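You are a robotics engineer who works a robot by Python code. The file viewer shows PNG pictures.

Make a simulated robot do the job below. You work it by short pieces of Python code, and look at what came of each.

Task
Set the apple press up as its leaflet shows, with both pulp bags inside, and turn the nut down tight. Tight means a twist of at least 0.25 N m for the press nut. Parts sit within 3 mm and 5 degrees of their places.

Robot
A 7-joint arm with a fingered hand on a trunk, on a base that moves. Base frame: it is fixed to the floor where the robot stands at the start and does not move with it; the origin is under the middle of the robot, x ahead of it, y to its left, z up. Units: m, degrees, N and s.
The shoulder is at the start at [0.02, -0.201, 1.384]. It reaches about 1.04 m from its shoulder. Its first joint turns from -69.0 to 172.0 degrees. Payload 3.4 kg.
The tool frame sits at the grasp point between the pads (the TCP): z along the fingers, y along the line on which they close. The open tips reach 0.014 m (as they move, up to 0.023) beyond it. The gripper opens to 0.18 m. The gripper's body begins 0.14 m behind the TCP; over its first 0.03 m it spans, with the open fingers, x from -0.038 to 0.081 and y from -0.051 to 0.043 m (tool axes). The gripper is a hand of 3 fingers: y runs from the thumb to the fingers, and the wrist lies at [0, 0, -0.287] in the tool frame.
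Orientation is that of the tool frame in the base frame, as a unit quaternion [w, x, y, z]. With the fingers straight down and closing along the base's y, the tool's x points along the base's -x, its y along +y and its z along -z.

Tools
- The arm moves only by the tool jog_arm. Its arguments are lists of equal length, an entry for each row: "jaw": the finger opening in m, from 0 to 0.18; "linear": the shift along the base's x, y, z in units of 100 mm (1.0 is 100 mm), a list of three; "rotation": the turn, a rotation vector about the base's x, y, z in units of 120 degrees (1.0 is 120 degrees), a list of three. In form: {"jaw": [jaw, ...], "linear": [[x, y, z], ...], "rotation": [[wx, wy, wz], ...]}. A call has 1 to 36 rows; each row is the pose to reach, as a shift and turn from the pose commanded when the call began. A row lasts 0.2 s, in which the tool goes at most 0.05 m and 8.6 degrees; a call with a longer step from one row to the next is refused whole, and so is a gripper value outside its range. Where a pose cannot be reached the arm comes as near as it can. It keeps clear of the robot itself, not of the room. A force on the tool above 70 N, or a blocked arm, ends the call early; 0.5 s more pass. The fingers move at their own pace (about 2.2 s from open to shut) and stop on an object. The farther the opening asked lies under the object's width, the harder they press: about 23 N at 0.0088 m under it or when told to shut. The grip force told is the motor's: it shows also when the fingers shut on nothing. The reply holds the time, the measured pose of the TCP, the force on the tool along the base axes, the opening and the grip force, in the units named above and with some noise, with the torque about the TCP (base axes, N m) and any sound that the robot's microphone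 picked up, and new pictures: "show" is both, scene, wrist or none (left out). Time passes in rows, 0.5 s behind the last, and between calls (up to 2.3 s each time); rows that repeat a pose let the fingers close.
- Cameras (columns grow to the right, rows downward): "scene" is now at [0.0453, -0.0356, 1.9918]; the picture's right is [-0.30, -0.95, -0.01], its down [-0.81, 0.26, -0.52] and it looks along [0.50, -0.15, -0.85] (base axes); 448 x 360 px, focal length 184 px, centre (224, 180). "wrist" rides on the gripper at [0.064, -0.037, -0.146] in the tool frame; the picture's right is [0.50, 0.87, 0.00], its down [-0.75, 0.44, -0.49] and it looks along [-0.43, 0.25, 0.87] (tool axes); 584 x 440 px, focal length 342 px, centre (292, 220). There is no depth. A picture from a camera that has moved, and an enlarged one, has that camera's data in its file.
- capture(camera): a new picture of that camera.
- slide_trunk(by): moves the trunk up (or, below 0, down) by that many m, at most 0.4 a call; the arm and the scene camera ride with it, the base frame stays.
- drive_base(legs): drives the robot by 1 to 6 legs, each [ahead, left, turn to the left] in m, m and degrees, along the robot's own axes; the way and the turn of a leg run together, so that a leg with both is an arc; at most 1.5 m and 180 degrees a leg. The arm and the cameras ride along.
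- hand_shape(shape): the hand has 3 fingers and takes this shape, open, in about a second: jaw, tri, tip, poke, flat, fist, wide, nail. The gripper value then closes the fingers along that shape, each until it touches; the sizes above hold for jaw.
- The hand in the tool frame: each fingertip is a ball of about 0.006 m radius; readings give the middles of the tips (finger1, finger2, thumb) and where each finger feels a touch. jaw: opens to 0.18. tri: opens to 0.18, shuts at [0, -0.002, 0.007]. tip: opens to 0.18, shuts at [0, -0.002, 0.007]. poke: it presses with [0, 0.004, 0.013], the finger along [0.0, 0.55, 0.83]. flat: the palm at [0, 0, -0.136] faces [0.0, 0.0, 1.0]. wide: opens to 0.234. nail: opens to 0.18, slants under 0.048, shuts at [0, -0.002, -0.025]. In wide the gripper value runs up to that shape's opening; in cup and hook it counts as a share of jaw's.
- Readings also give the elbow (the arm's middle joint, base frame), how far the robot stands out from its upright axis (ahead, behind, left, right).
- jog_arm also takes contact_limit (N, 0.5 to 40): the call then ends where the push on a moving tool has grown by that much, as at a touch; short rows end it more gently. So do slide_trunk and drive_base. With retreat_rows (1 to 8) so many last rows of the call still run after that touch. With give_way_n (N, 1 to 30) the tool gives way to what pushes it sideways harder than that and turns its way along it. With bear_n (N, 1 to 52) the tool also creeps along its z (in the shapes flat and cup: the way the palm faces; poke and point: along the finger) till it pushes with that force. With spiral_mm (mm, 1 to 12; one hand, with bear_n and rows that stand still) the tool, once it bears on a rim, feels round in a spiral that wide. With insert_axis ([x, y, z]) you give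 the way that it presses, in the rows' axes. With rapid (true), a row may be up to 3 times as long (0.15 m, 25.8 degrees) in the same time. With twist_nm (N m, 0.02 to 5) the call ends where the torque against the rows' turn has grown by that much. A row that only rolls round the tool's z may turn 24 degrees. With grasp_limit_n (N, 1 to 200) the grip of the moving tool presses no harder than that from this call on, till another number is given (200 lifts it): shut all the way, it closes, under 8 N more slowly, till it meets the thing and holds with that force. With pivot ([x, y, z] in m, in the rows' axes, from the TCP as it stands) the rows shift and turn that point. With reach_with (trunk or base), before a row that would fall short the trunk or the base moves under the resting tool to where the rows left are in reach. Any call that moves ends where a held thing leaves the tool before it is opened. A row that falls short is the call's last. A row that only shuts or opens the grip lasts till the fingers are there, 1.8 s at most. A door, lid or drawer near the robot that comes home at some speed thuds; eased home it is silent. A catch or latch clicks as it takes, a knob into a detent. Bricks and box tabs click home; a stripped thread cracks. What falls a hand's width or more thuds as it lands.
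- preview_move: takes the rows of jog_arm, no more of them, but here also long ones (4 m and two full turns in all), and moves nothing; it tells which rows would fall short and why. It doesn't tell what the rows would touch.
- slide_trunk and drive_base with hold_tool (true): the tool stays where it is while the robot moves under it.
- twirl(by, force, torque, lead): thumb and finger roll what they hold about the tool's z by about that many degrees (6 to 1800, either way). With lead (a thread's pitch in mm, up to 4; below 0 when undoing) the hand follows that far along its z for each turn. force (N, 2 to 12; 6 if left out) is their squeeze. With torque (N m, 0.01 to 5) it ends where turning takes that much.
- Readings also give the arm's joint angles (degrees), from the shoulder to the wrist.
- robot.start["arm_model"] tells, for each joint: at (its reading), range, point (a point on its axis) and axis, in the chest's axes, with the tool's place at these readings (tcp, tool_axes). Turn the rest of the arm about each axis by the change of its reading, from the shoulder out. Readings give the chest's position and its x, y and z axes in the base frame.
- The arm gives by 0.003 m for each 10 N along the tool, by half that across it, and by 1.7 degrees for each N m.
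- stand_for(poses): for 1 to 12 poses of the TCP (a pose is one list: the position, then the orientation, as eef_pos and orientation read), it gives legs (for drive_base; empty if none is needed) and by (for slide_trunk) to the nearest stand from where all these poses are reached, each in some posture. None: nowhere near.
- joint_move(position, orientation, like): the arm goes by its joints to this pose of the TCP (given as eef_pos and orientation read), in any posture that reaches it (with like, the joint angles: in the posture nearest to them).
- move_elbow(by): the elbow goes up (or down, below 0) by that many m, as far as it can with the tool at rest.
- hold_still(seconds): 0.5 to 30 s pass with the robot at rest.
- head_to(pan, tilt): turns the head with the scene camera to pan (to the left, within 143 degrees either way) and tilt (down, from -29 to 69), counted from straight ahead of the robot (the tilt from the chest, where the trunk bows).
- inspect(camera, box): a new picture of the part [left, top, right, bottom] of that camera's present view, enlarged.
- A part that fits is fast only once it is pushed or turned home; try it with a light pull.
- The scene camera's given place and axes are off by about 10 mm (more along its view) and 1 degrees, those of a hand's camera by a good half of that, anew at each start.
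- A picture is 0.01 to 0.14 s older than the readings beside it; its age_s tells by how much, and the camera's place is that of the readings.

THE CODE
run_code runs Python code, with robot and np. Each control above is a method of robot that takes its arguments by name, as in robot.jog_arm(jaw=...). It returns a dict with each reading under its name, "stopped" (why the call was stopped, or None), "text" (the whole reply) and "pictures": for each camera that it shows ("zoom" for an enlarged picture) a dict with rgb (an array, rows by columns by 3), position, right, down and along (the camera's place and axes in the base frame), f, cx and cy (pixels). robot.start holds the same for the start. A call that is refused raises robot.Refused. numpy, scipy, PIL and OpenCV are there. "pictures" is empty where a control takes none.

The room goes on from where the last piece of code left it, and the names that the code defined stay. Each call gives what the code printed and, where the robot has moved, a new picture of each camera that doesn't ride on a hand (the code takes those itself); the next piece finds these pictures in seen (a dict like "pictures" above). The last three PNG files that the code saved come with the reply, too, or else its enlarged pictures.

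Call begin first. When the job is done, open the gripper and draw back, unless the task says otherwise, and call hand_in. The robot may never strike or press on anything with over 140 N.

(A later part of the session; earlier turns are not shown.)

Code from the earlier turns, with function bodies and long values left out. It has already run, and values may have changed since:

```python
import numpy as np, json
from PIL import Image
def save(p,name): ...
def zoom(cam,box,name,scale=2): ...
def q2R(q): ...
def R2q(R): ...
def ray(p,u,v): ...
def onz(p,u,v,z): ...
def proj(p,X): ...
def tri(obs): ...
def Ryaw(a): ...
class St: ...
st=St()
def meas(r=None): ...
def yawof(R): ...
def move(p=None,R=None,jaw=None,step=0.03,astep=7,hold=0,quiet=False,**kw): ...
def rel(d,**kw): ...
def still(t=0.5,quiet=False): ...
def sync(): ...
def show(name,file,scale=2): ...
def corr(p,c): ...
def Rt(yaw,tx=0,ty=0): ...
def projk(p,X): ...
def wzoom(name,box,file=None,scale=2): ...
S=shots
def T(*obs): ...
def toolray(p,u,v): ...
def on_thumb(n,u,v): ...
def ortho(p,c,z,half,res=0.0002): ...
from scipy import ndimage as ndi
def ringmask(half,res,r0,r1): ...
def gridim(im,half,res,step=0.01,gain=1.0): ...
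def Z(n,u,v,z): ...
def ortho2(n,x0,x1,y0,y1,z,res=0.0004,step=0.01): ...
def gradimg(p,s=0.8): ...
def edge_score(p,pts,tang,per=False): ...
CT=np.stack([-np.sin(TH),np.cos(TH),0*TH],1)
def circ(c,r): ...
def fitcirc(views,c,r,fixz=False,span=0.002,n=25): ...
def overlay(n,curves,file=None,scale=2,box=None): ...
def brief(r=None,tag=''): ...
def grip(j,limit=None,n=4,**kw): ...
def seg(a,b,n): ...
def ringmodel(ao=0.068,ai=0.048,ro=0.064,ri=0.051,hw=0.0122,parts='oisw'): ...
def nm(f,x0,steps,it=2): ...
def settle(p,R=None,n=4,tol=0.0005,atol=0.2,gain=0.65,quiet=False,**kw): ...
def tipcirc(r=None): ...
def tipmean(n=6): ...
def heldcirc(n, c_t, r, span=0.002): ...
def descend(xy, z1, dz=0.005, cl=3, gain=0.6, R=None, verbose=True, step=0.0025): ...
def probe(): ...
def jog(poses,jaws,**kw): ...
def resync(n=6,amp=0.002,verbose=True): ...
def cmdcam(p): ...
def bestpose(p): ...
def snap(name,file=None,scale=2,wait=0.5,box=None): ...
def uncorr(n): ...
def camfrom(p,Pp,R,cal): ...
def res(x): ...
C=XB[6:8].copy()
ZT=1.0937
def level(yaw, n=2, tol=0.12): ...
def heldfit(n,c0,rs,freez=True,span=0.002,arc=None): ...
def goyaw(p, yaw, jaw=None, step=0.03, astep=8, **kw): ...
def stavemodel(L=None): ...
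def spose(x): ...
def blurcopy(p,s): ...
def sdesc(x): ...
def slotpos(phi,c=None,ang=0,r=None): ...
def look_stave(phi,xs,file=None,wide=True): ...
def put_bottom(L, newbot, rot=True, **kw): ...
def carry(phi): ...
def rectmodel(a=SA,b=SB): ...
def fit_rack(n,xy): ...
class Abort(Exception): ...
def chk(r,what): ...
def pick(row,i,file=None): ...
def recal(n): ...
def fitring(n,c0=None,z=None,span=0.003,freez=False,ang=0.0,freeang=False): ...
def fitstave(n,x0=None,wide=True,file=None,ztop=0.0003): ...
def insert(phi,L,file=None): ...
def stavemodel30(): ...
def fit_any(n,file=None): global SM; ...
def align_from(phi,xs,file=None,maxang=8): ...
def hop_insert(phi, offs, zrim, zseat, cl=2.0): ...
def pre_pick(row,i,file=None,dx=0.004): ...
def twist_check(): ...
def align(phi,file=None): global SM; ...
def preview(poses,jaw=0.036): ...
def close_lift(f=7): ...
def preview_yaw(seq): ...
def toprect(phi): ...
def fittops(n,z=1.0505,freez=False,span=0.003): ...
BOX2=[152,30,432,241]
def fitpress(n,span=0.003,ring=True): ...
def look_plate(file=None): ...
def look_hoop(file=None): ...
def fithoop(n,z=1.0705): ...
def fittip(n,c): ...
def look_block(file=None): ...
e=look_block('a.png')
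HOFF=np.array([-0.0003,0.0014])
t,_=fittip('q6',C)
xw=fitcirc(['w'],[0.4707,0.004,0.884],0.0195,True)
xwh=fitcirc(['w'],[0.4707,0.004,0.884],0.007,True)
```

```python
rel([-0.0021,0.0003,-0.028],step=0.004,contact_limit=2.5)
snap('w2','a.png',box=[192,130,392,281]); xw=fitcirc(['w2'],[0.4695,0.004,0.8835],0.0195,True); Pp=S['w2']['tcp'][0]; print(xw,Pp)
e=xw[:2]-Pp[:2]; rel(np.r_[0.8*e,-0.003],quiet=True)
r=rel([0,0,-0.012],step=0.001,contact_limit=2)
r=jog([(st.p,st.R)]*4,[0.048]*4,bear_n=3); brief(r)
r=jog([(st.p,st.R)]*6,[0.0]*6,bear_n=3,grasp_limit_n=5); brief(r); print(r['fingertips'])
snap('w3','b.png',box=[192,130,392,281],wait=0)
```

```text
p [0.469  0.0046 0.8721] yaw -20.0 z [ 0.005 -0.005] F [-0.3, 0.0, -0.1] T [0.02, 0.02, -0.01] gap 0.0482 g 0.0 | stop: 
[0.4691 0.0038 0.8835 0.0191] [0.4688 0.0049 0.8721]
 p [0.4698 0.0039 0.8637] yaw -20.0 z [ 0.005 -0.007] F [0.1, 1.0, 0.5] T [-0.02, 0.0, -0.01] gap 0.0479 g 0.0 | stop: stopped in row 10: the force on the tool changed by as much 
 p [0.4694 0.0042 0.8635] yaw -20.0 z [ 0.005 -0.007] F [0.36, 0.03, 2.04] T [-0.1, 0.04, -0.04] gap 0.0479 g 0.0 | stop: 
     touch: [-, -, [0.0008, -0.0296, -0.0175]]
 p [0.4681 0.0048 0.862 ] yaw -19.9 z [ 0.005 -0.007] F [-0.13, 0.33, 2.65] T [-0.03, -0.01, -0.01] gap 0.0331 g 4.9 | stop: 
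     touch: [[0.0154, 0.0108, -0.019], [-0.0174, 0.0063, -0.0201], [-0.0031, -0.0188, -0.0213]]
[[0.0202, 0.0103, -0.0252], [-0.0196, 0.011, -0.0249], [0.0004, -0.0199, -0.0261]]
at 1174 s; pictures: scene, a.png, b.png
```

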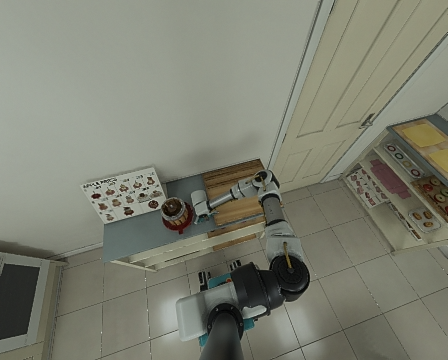

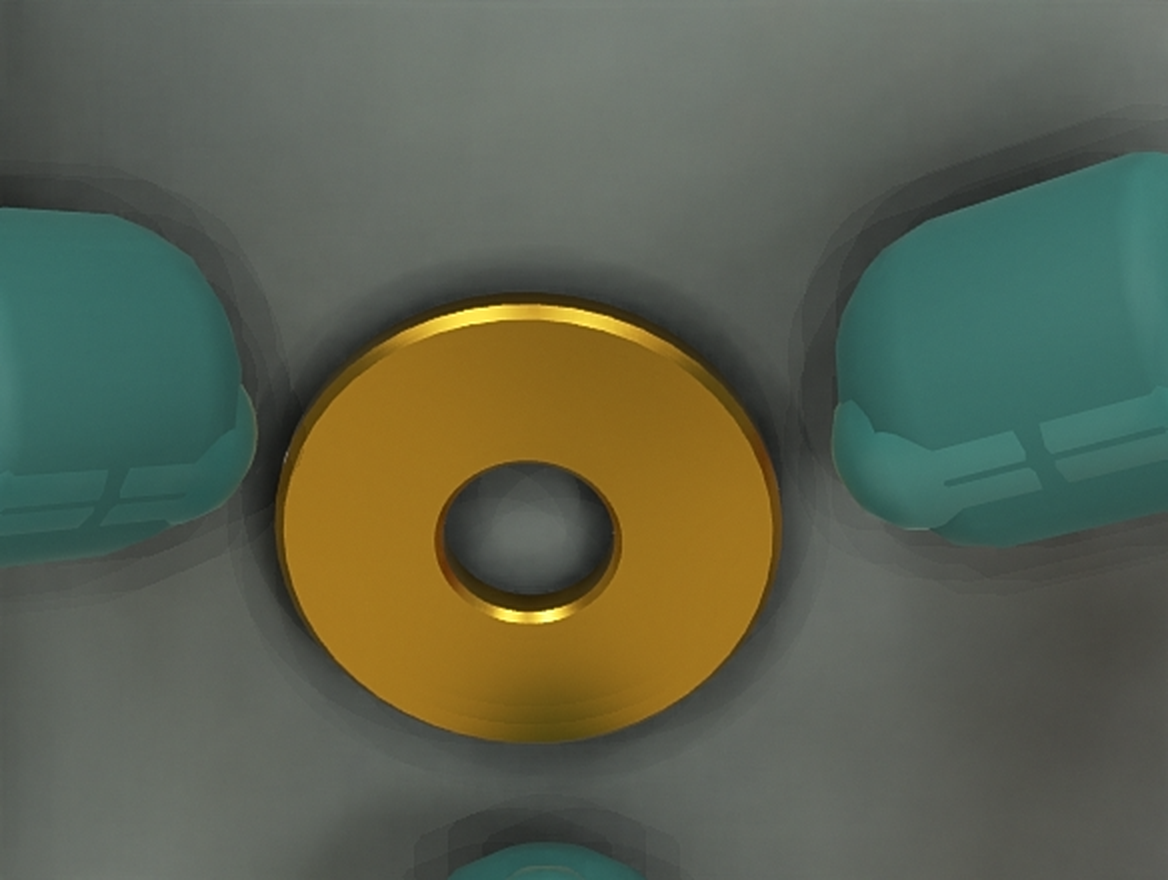

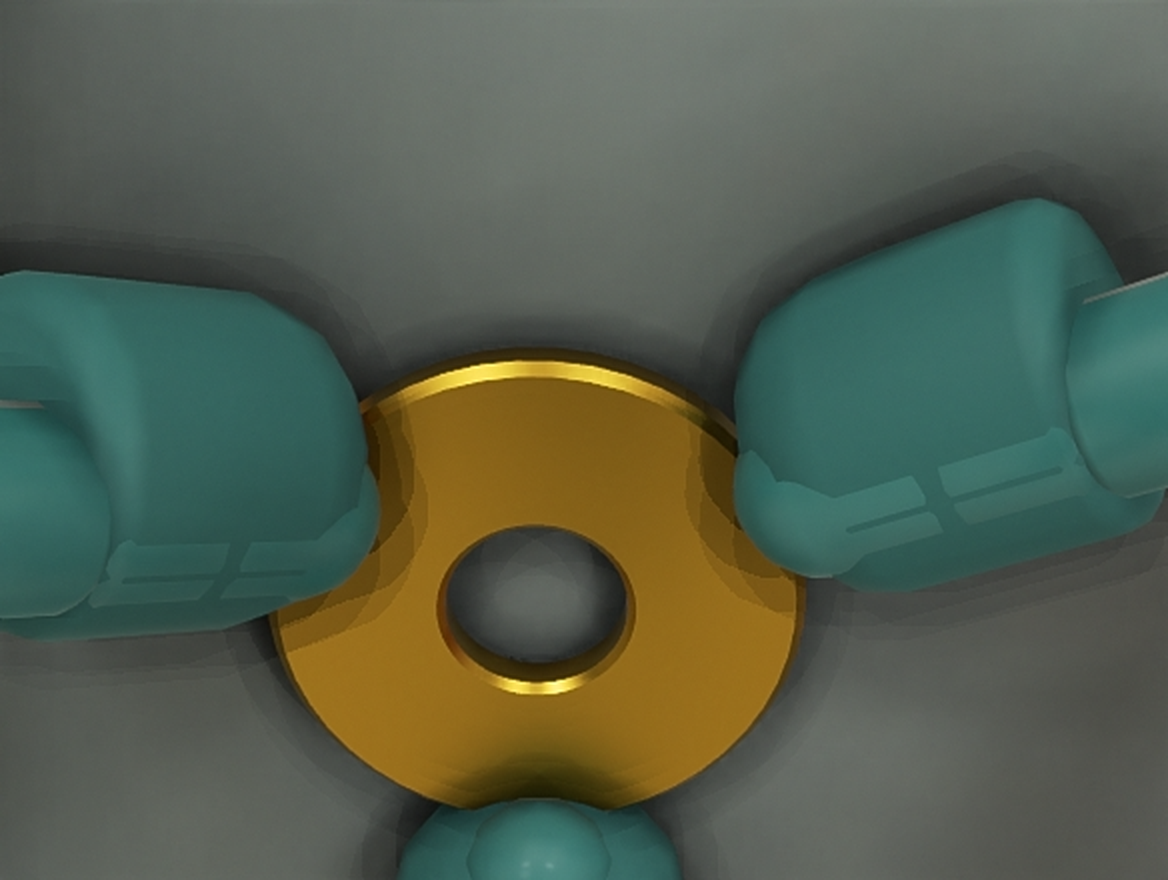

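```python
r=rel([0,0,0.016],step=0.004); still(1); snap('w4','a.png',box=[192,130,392,281]); print(st.r['fingertips'])
print(heldfit('w4',[-0.001,0,-0.021],[0.0193]))
```

```text
p [0.4689 0.0032 0.8778] yaw -19.9 z [ 0.004 -0.003] F [-0.3, -0.8, -0.3] T [0.01, 0.02, 0.01] gap 0.0329 g 4.7 | stop: 
     touch: [[0.0161, 0.0103, -0.0198], [-0.0179, 0.0058, -0.0209], [-0.004, -0.0196, -0.0198]]
 p [0.4689 0.0031 0.8777] yaw -19.9 z [ 0.003 -0.005] F [0.12, 0.11, -0.27] T [0.01, 0.0, 0.0] gap 0.0329 g 5.1 | stop: 
     touch: [[0.0156, 0.0097, -0.0206], [-0.0181, 0.0056, -0.0202], [-0.0029, -0.0197, -0.0187]]
[[0.0183, 0.0116, -0.0245], [-0.0196, 0.011, -0.0249], [0.0001, -0.0212, -0.0259]]
(array([-0.0004, -0.001 , -0.0203]), np.float64(3.7459053630024175))
at 1177 s; pictures: scene, a.png
```

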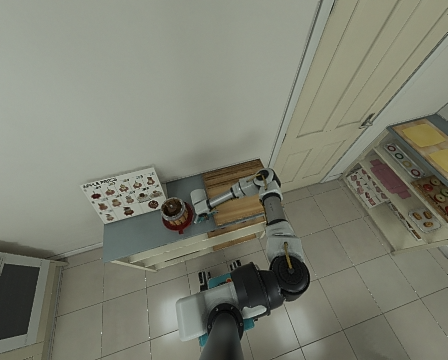

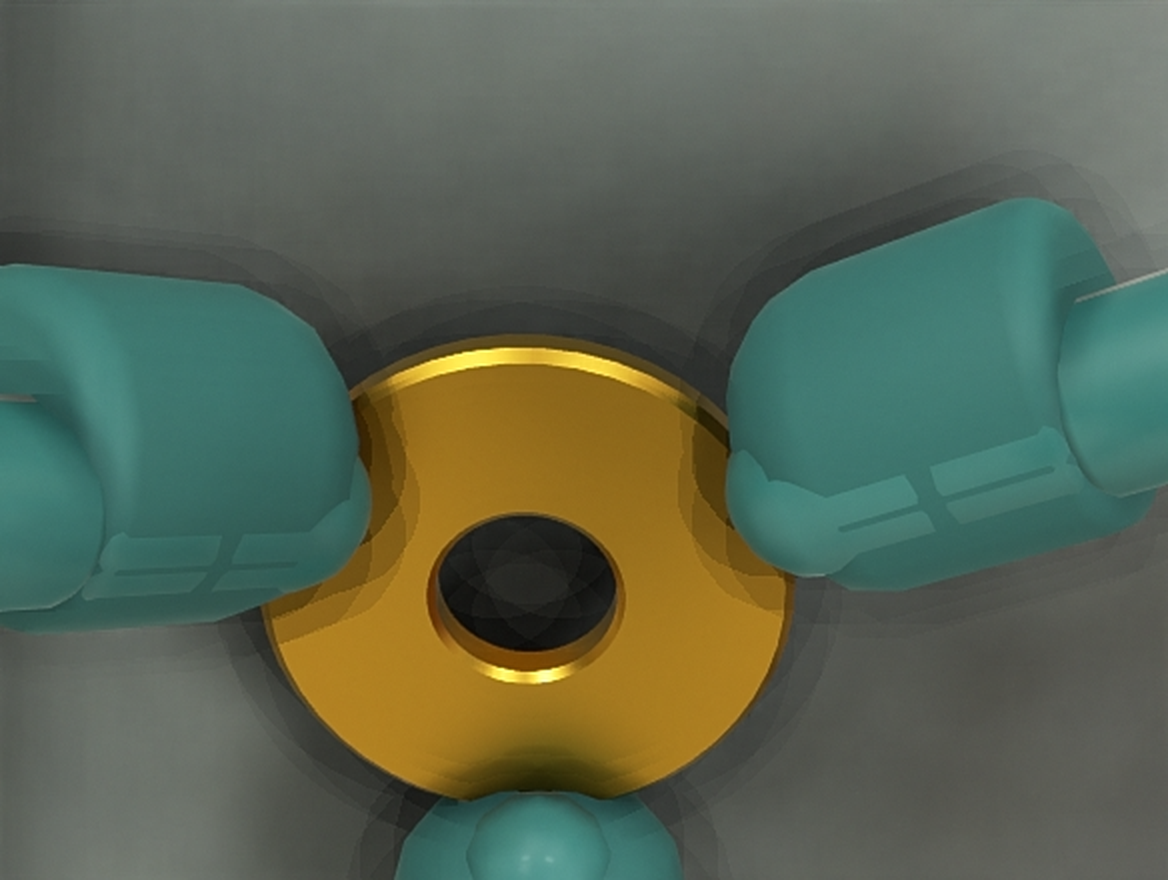

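```python
def look_washer(file=None):
    snap('q',box=[152,50,432,281]); c,s=fithoop('q'); cr,sr=fitring('q'); Pp,R=S['q']['tcp']
    h,sh=heldfit('q',[-0.0004,-0.001,-0.0205],[0.0193],False); H=Pp+R.apply(h)
    print('hoop-off',c-HOFF,'ring',cr[:2],'washer',H,h,round(sh,1),'gap',st.r['finger_gap'],'tilt',np.round(R.apply([0,0,1])[:2],3))
    if file: overlay('q',[circ([c[0],c[1],1.0705],0.0559),Pp+R.apply(circ(h,0.0193)),circ(np.r_[c-HOFF,ZT],0.00425)],file)
    return (c-HOFF+cr[:2])/2-H[:2]
chk(move([0.4695,0.0,1.11],-20,step=0.008,quiet=True),'up'); chk(move([C[0],C[1],1.11],step=0.008,quiet=True),'over'); resync(4); move([C[0],C[1],1.092],-20,step=0.004,quiet=True)
e=look_washer('a.png'); print(e)
rel(np.r_[0.9*e,-0.011],step=0.003,quiet=True); e=look_washer('b.png'); print(e)
```

```text
resync mm [ 1.4  -1.05 -1.98] deg [ 0.44  0.14 -0.04] sd [0.62 0.74 0.72] [0.06 0.04 0.04]
hoop-off [0.4997 0.1662] ring [0.5001 0.1662] washer [0.499  0.1643 1.113 ] [-0.0004 -0.0012 -0.0205] 3.1 gap 0.0324 tilt [ 0.001 -0.002]
[0.0009 0.0019]
hoop-off [0.4984 0.1661] ring [0.4986 0.1661] washer [0.4984 0.1661 1.1017] [-0.0005 -0.0012 -0.0205] 3.3 gap 0.0324 tilt [ 0.001 -0.001]
[ 0.0001 -0.0001]
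at 1194 s; pictures: scene, a.png, b.png
```

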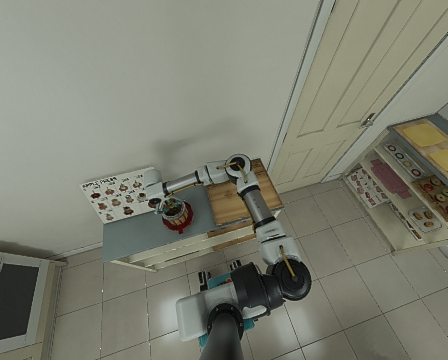

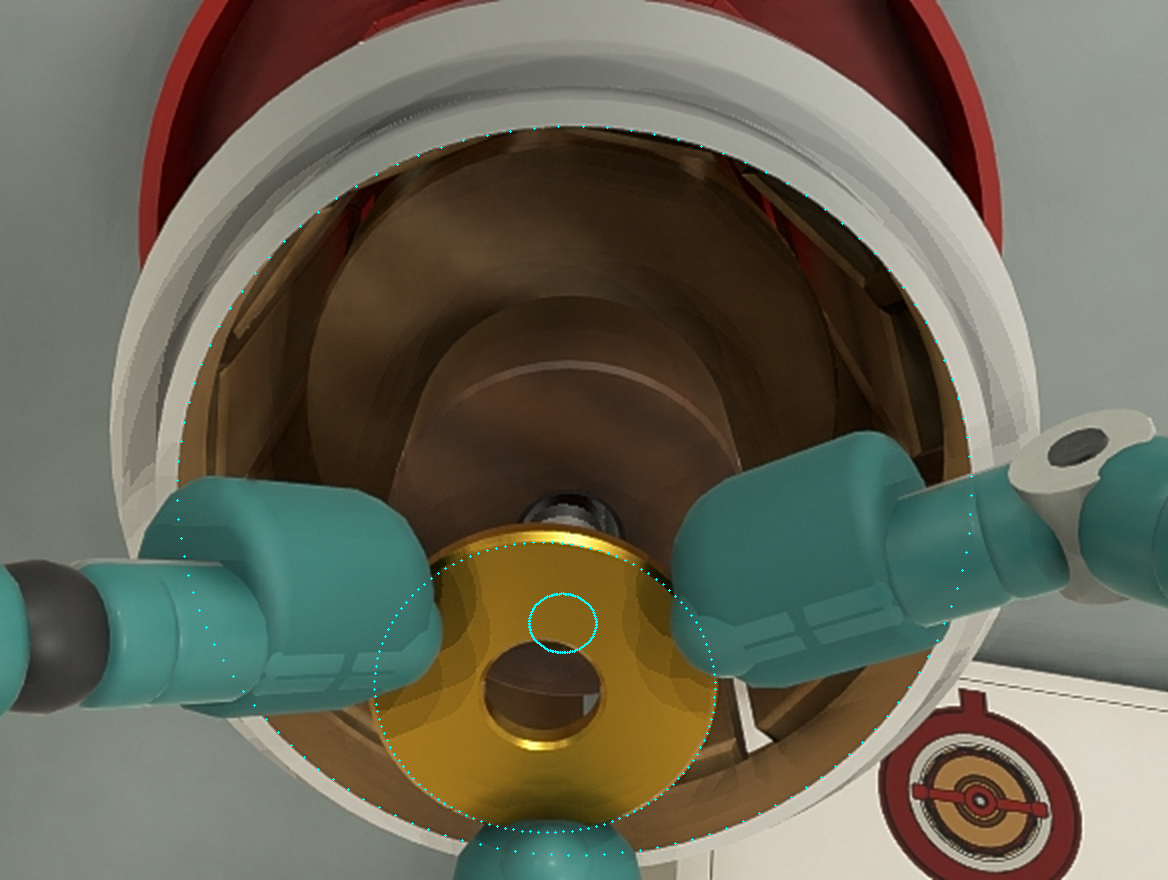

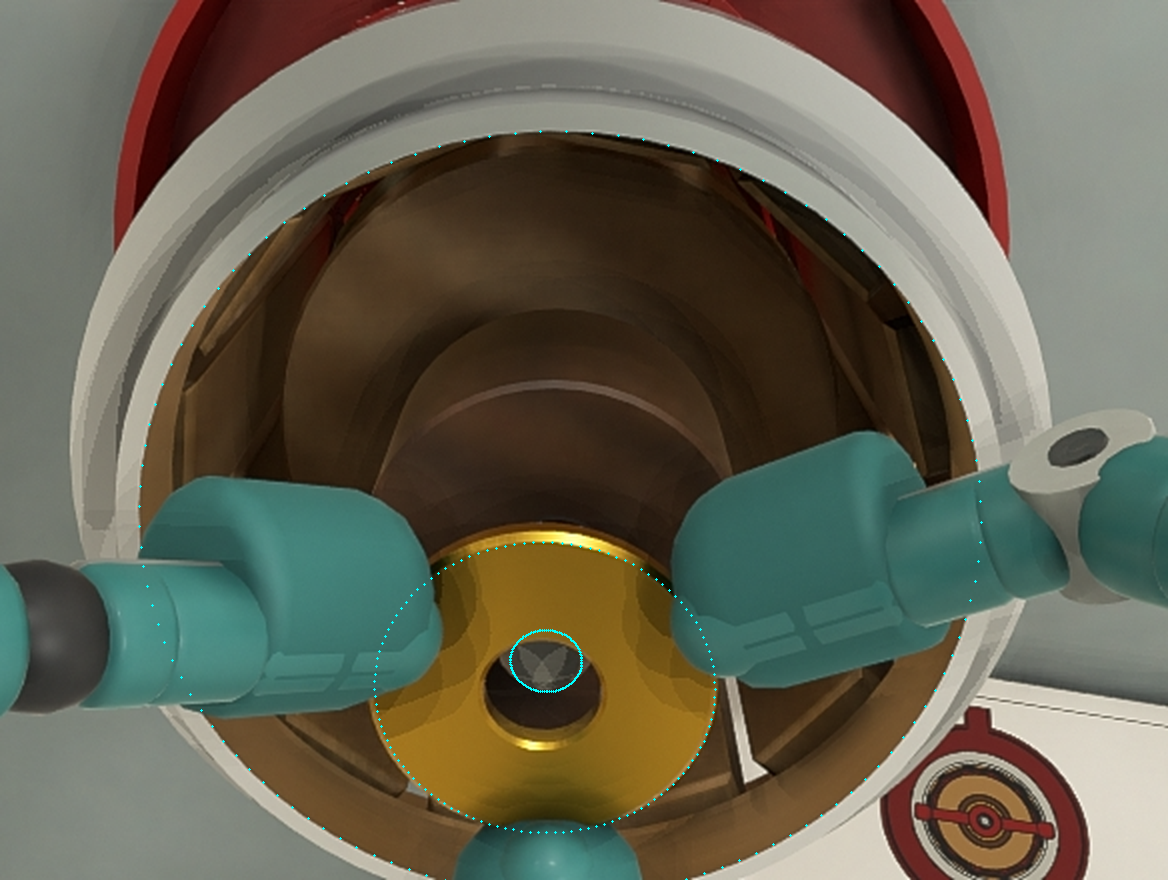

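```python
r=rel([0,0,-0.012],step=0.0015,contact_limit=1.8); snap('q7','a.png',box=[192,130,392,281])
if not r['stopped']:
    r=move(np.r_[st.p[:2],1.048],step=0.0015,contact_limit=2); still(); snap('q8','b.png',box=[192,130,392,281])
```

```text
p [0.4993 0.1676 1.0697] yaw -20.0 z [ 0.002 -0.   ] F [0.8, -0.5, -0.8] T [0.02, 0.0, -0.02] gap 0.0323 g 4.5 | stop: 
     touch: [[0.0147, 0.0091, -0.0184], [-0.0191, 0.0048, -0.0191], [-0.0045, -0.0206, -0.0189]]
 p [0.5004 0.1674 1.0551] yaw -20.0 z [ 0.002 -0.   ] F [0.1, -0.1, 0.0] T [-0.04, 0.02, -0.02] gap 0.0327 g 5.0 | stop: stopped in row 13: the force on the tool changed by as much 
     touch: [[0.0149, 0.0099, -0.0187], [-0.019, 0.0053, -0.0193], [-0.0033, -0.0215, -0.0187]]
 p [0.5004 0.1675 1.0551] yaw -20.0 z [ 0.002 -0.   ] F [-0.61, -0.35, -0.24] T [-0.01, 0.0, 0.01] gap 0.0323 g 4.8 | stop: 
     touch: [[0.0153, 0.0102, -0.0189], [-0.0186, 0.0049, -0.0196], [-0.0022, -0.021, -0.0189]]
at 1201 s; pictures: scene, a.png, b.png
```

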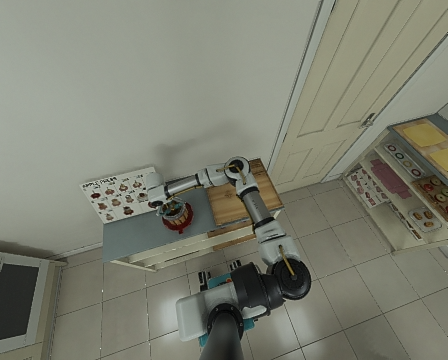

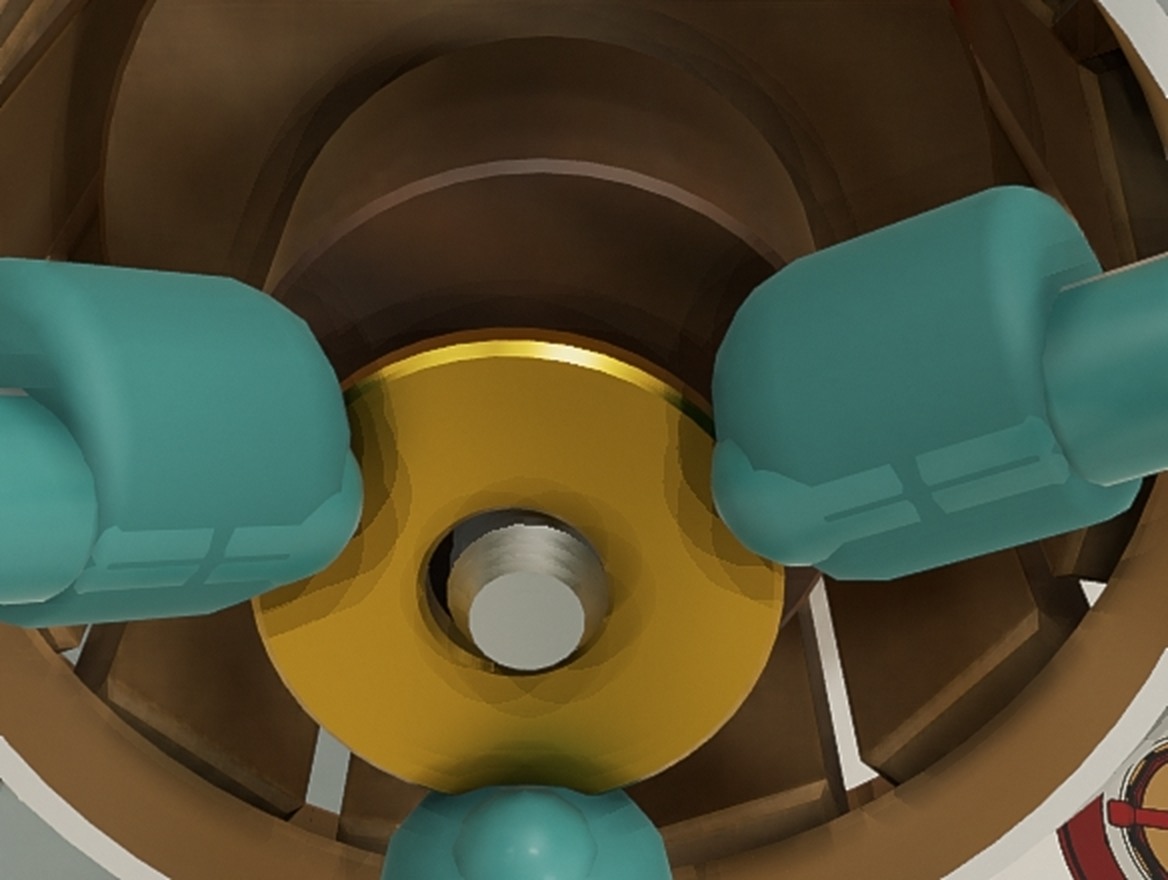

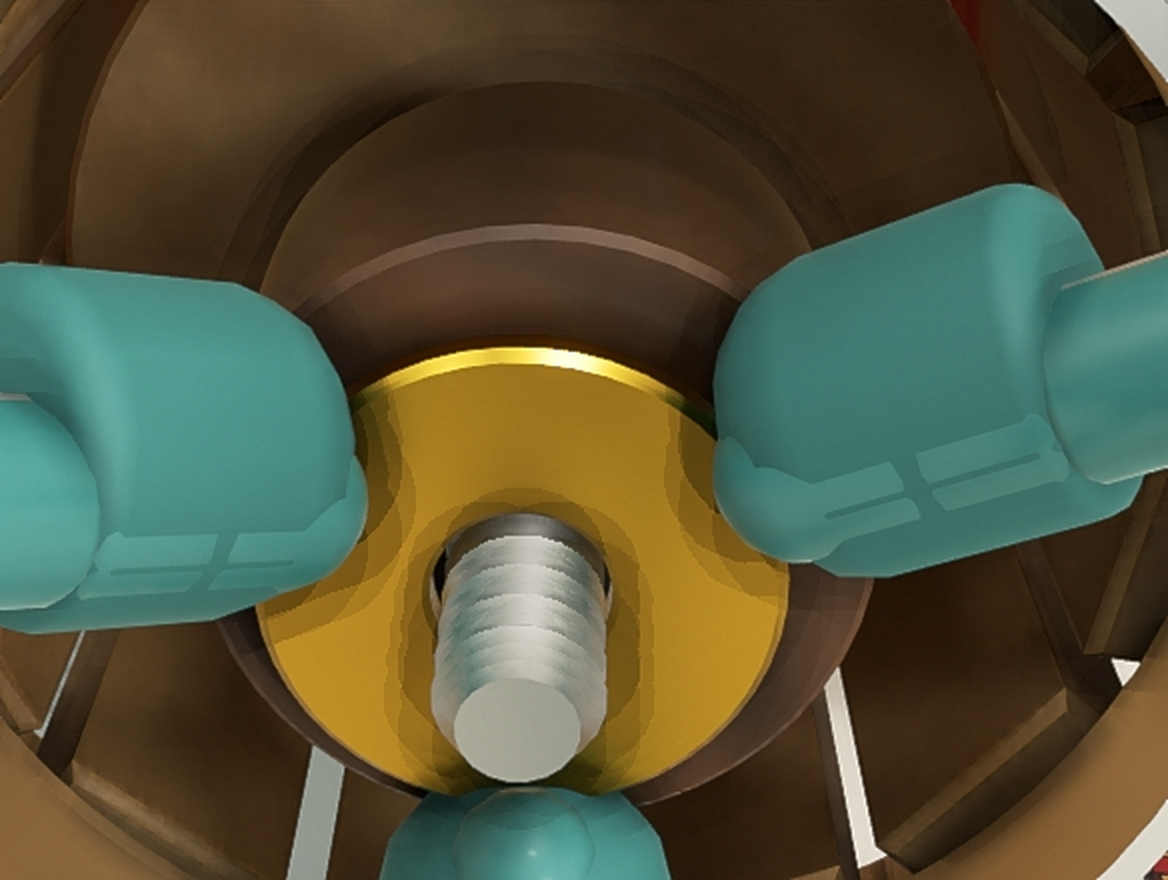

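```python
rel([0,0,0.0007],quiet=True); move(jaw=0.046,hold=2); rel([0,0,0.05],step=0.005,quiet=True); move(np.r_[st.p[:2],1.15],quiet=True)
st.r=robot.hand_shape(shape='jaw'); move(jaw=0.1,hold=1,quiet=True); move([C[0],C[1],1.13],quiet=True)
snap('q9','a.png',box=[222,130,362,236]); t,_=fittip('q9',C); print(t)
for z in (1.073,1.075): print(fitcirc(['q9'],[t[0],t[1],z],0.0193,True))
goyaw([0.52,-0.05,1.15],-15); goyaw([0.571,-0.2885,1.05],-15,jaw=0.07); move([0.571,-0.2885,0.965],quiet=True,step=0.015); level(-15); snap('n1','b.png',box=[142,70,442,296])
xn=fitcirc(['n1'],[0.571,-0.2885,0.915],0.0157,True); print(xn,fitcirc(['n1'],[0.571,-0.2885,0.915],0.0064,True,span=0.001),S['n1']['tcp'][0])
```

```text
p [0.4992 0.168  1.0549] yaw -20.0 z [ 0.002 -0.   ] F [-0.54, -0.13, 0.32] T [0.02, 0.0, -0.02] gap 0.0461 g 0.0 | stop: 
[0.498  0.1665]
[0.4997 0.1666 1.073  0.0202]
[0.4989 0.1665 1.075  0.02  ]
[ 0.5708 -0.2885  0.915   0.0158] [ 0.5704 -0.2885  0.915   0.0068] [ 0.5714 -0.2883  0.965 ]
at 1220 s; pictures: scene, a.png, b.png
```

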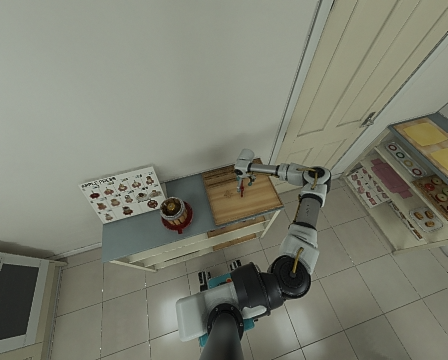

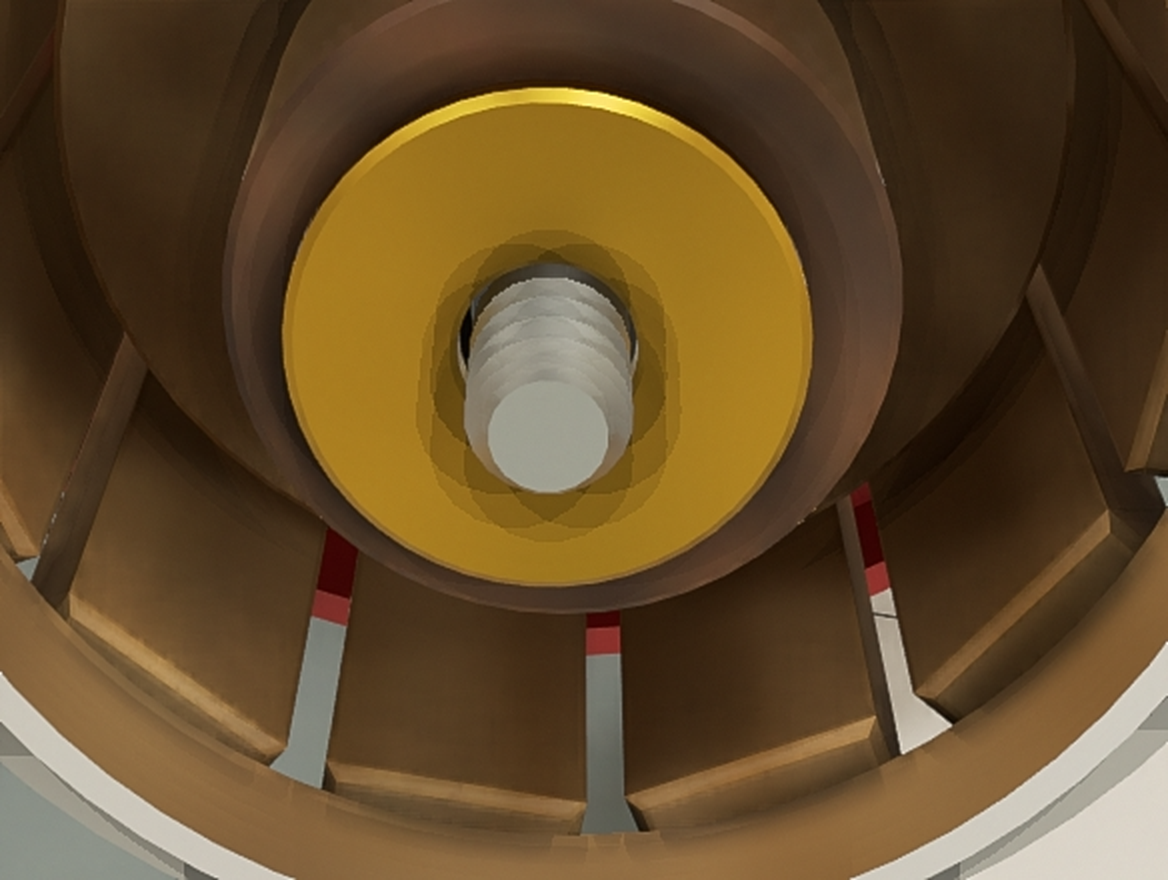

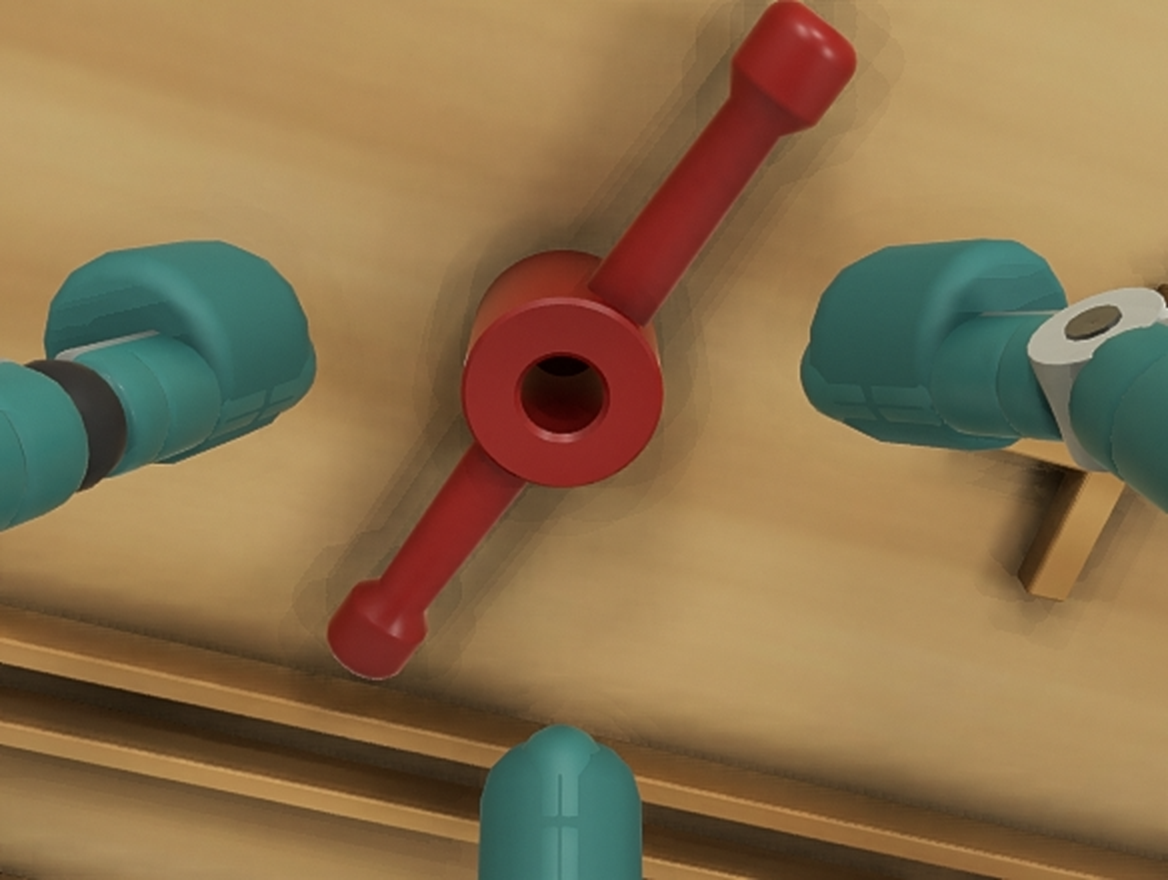

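```python
k1=T(('n1',795,68),('t8',457,394),('t2',427,214),('t7',677,321),('t6',566,361),('t10',506,206)); k2=T(('n1',377,632),('t8',394,578),('t2',287,346),('t7',880,332),('t6',672,492),('t10',325,239))
wing=np.degrees(np.arctan2(*(k2-k1)[[1,0]])); print('wing azimuth',wing,'half length',np.linalg.norm(k2-k1)/2)
# thread pitch from the picture with the spindle close to the camera
p=S['b1c']; Pp,R=p['tcp']; c=fitring('b1c')[0][:2]; d=p['position'][:2]-c; d/=np.linalg.norm(d)
zs=np.arange(1.03,1.092,0.0001); uv=proj(p,np.c_[np.tile(c+0.0056*d,(len(zs),1)),zs]); g=ndi.map_coordinates(p['rgb'].mean(2),[uv[:,1]-.5,uv[:,0]-.5],order=1); g=g-ndi.gaussian_filter1d(g,30)
ps=np.arange(0.002,0.007,0.00005); a=[abs((g*np.exp(2j*np.pi*zs/q)).sum()) for q in ps]; print('pitch',ps[np.argmax(a)])
show('t9','a.png',3); im=Image.open('a.png').crop((1330,600,1620,860)).resize((1160,1040),Image.LANCZOS); im.save('a.png')
```

```text
[ 0.5159 -0.2681  0.9098] [[2.3, 0.6], [-0.5, -0.1], [-0.5, -0.2], [0.8, 0.1], [-0.3, -1.2], [-0.2, -0.1]]
[ 0.6255 -0.3084  0.9092] [[-0.1, 1.0], [-0.3, 0.5], [-0.2, -0.2], [-0.5, 0.6], [0.3, -0.7], [0.0, 0.1]]
wing azimuth -20.184157928520012 half length 0.05840071160551876
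pitch 0.004050000000000005
at 1220 s; pictures: a.png
```

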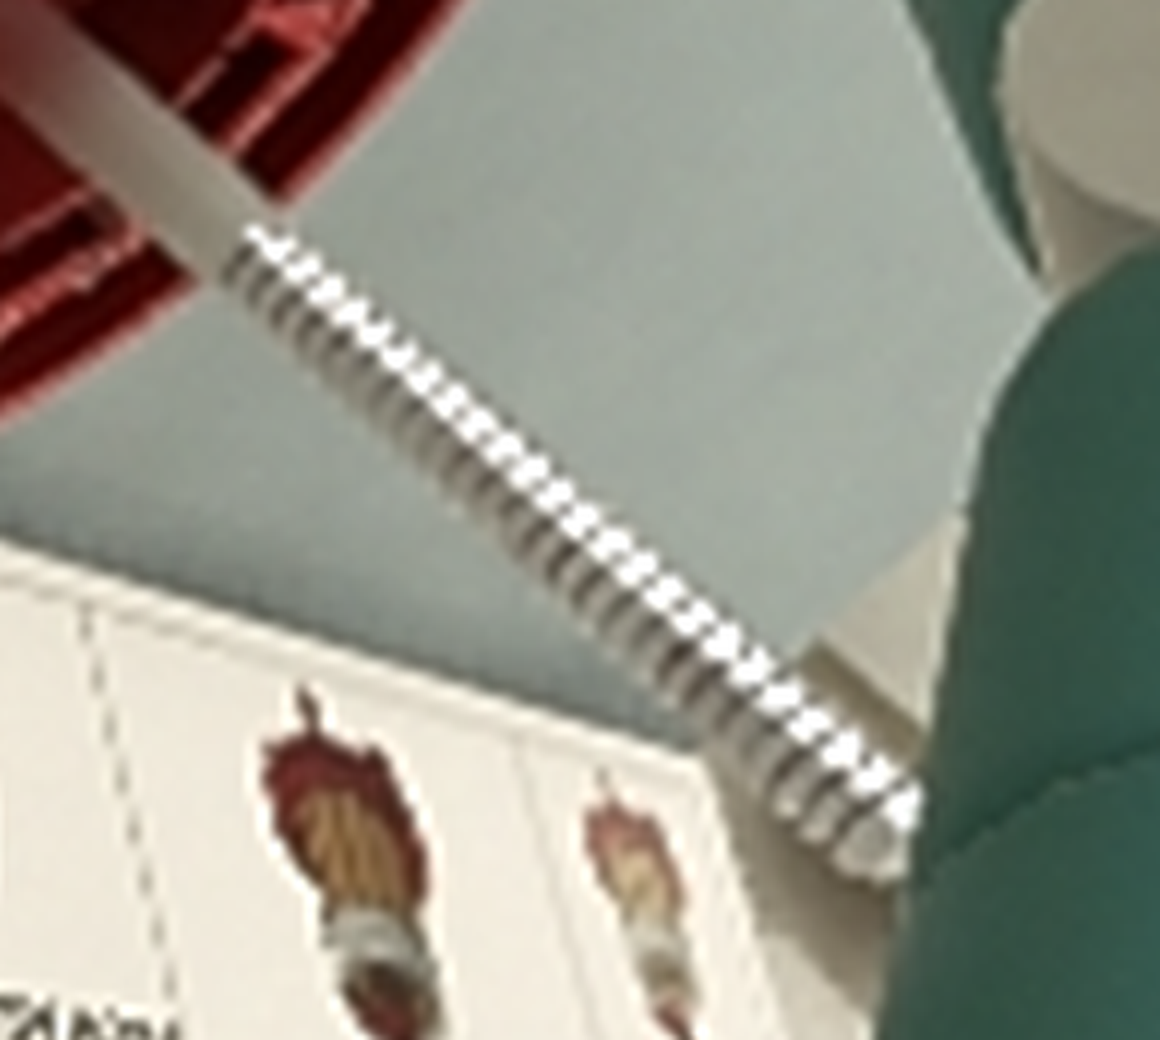

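```python
move(R=-20.2,jaw=0.052,quiet=True); level(-20.2); move(np.r_[st.p[:2],0.94],quiet=True,step=0.008); snap('n2',box=[142,70,442,296])
xn=fitcirc(['n2'],[0.5708,-0.2885,0.915],0.0158,True); Pp=S['n2']['tcp'][0]; print(xn,Pp)
r=move(np.r_[st.p[:2]+xn[:2]-Pp[:2],0.9085],step=0.003,contact_limit=2.5)
if not r['stopped']:
    grip(0.0,12); still(); znut=st.p[2]; snap('n3','a.png',box=[142,70,442,296])
    rel([0,0,0.025],step=0.005); still(1); snap('n4','b.png',box=[142,70,442,296]); print(st.r['fingertips'])
    print(heldfit('n4',[0,0,-0.0065],[0.0158]),heldfit('n4',[0,0,0.0195],[0.0158],False,arc=(-30,70)))
```

```text
[ 0.5714 -0.2886  0.915   0.0159] [ 0.5712 -0.2889  0.9393]
 p [ 0.571  -0.2879  0.9083] yaw -19.9 z [-0.005 -0.007] F [-0.4, 0.9, 0.7] T [-0.05, 0.04, -0.01] gap 0.0522 g 0.0 | stop: 
 p [ 0.57   -0.2883  0.9082] yaw -19.9 z [-0.003 -0.006] F [0.01, 0.13, 0.14] T [0.0, 0.0, 0.01] gap 0.0291 g 8.5 | stop: 
     touch: [[0.0117, 0.0085, 0.0067], [-0.0131, 0.0083, 0.007], [-0.0015, -0.0164, 0.0066]]
   tips [[0.0167, 0.0097, 0.0066], [-0.0166, 0.0094, 0.0071], [0.0004, -0.0201, 0.0068]]
 p [ 0.57   -0.2883  0.9082] yaw -19.9 z [-0.005 -0.007] F [-0.21, -0.19, -0.29] T [-0.04, 0.0, -0.02] gap 0.0294 g 7.4 | stop: 
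     touch: [[0.0118, 0.0075, 0.0075], [-0.013, 0.0085, 0.0072], [-0.0007, -0.0166, 0.006]]
 p [ 0.5712 -0.2904  0.9329] yaw -19.9 z [-0.005 -0.007] F [0.4, -1.0, -2.6] T [0.05, 0.03, 0.02] gap 0.0288 g 12.0 | stop: 
     touch: [[0.0125, 0.0083, 0.0069], [-0.0138, 0.0085, 0.0072], [-0.0003, -0.0159, 0.0063]]
 p [ 0.5713 -0.2904  0.9329] yaw -19.9 z [-0.005 -0.007] F [-0.05, -0.02, -1.83] T [-0.01, -0.01, 0.01] gap 0.0288 g 11.7 | stop: 
     touch: [[0.0116, 0.0087, 0.0076], [-0.014, 0.0081, 0.007], [-0.0006, -0.0157, 0.0056]]
[[0.0152, 0.0098, 0.0072], [-0.0166, 0.0094, 0.0071], [0.0003, -0.0194, 0.0062]]
(array([ 0.0003, -0.0004, -0.0081]), np.float64(4.746164678981459)) (array([-0.0002, -0.0001,  0.0195]), np.float64(2.9351623011680625))
at 1234 s; pictures: scene, a.png, b.png
```

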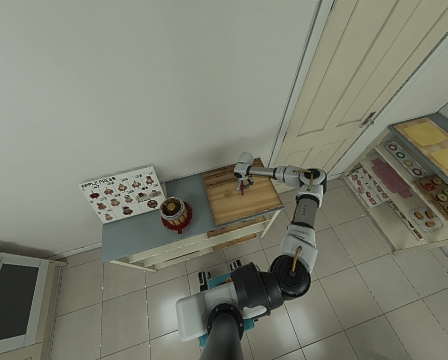

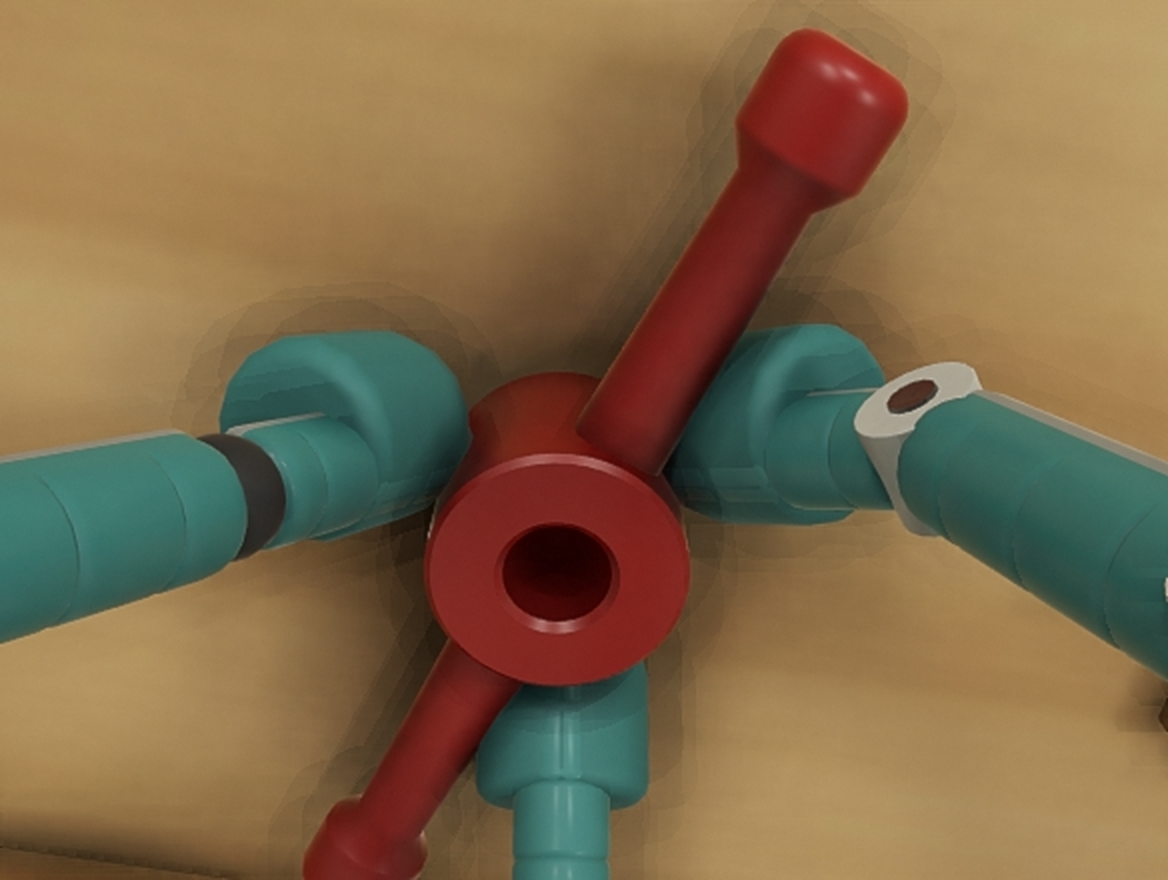

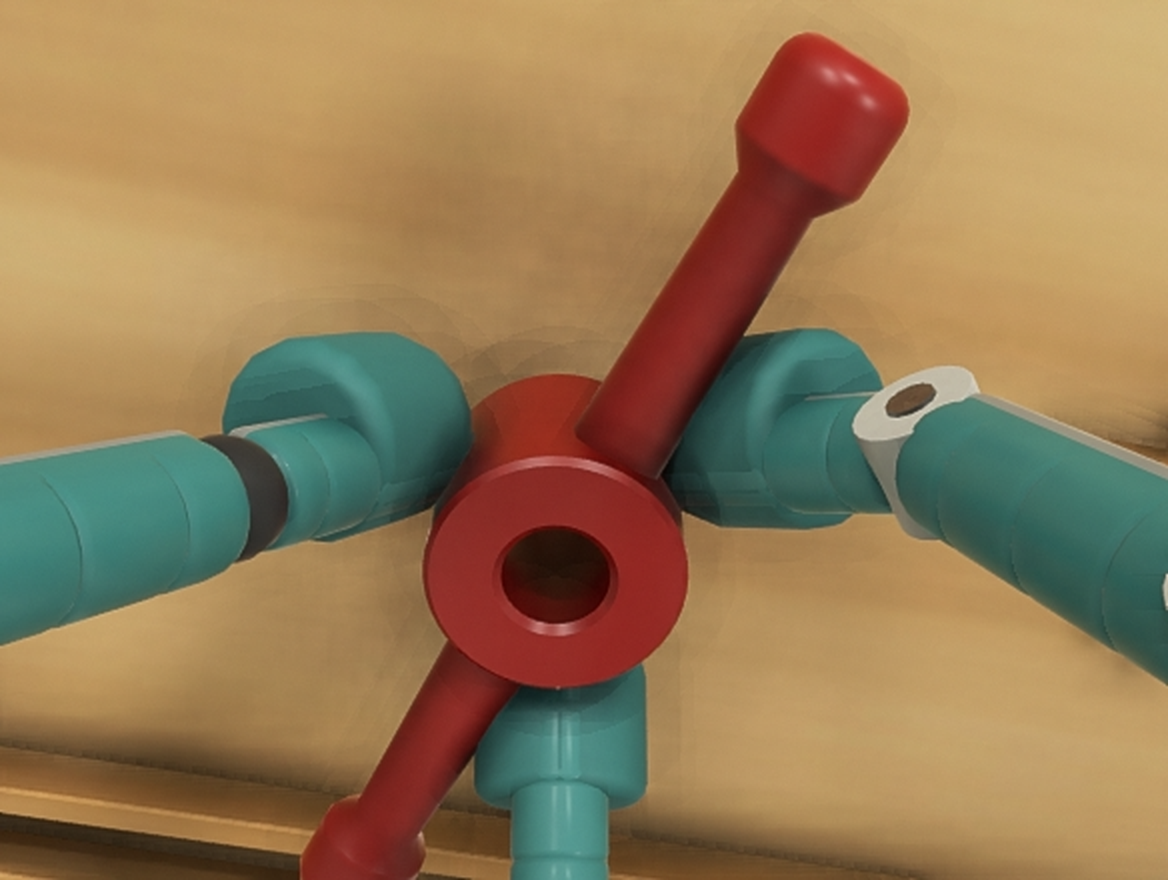

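```python
def look_nut(file=None,zt=-0.0075):
    snap('q',box=[152,50,432,281]); c,s=fithoop('q'); cr,sr=fitring('q'); Pp,R=S['q']['tcp']
    h,sh=heldfit('q',[0,-0.0003,zt],[0.0159],False); H=Pp+R.apply(h)
    print('hoop-off',c-HOFF,'ring',cr[:2],'nut top',H,h,round(sh,1),'gap',st.r['finger_gap'],'tilt',np.round(R.apply([0,0,1])[:2],3))
    if file: overlay('q',[circ([c[0],c[1],1.0705],0.0559),Pp+R.apply(circ(h,0.0159)),circ(np.r_[c-HOFF,ZT],0.00425)],file)
    return (c-HOFF+cr[:2])/2-H[:2]
chk(move([0.571,-0.2885,1.12],step=0.015,quiet=True),'up'); chk(goyaw([0.52,-0.02,1.16],70,step=0.02),'go'); chk(goyaw([C[0],C[1],1.15],150,step=0.015),'go')
resync(4); move([C[0],C[1],1.125],150,step=0.005,quiet=True); level(150); print(st.r['joint angles'])
e=look_nut(); print(e)
rel(np.r_[0.9*e,-0.006],step=0.003,quiet=True); e=look_nut('a.png'); print(e)
```

```text
resync mm [0.2  0.05 0.08] deg [ 0.39 -0.11 -0.19] sd [0.83 0.54 1.06] [0.06 0.04 0.06]
[93.5, 3.7, -95.3, 93.1, 93.2, -84.8, -150.9]
hoop-off [0.499  0.1667] ring [0.4979 0.1665] nut top [0.4982 0.1662 1.1321] [ 0.0003 -0.0004 -0.0075] 3.8 gap 0.0281 tilt [-0.004  0.   ]
[0.0003 0.0004]
hoop-off [0.5    0.1663] ring [0.4997 0.1659] nut top [0.4987 0.1666 1.1265] [ 0.0005 -0.0003 -0.0075] 4.0 gap 0.0283 tilt [-0.004 -0.001]
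[ 0.0011 -0.0005]
at 1253 s; pictures: scene, a.png
```

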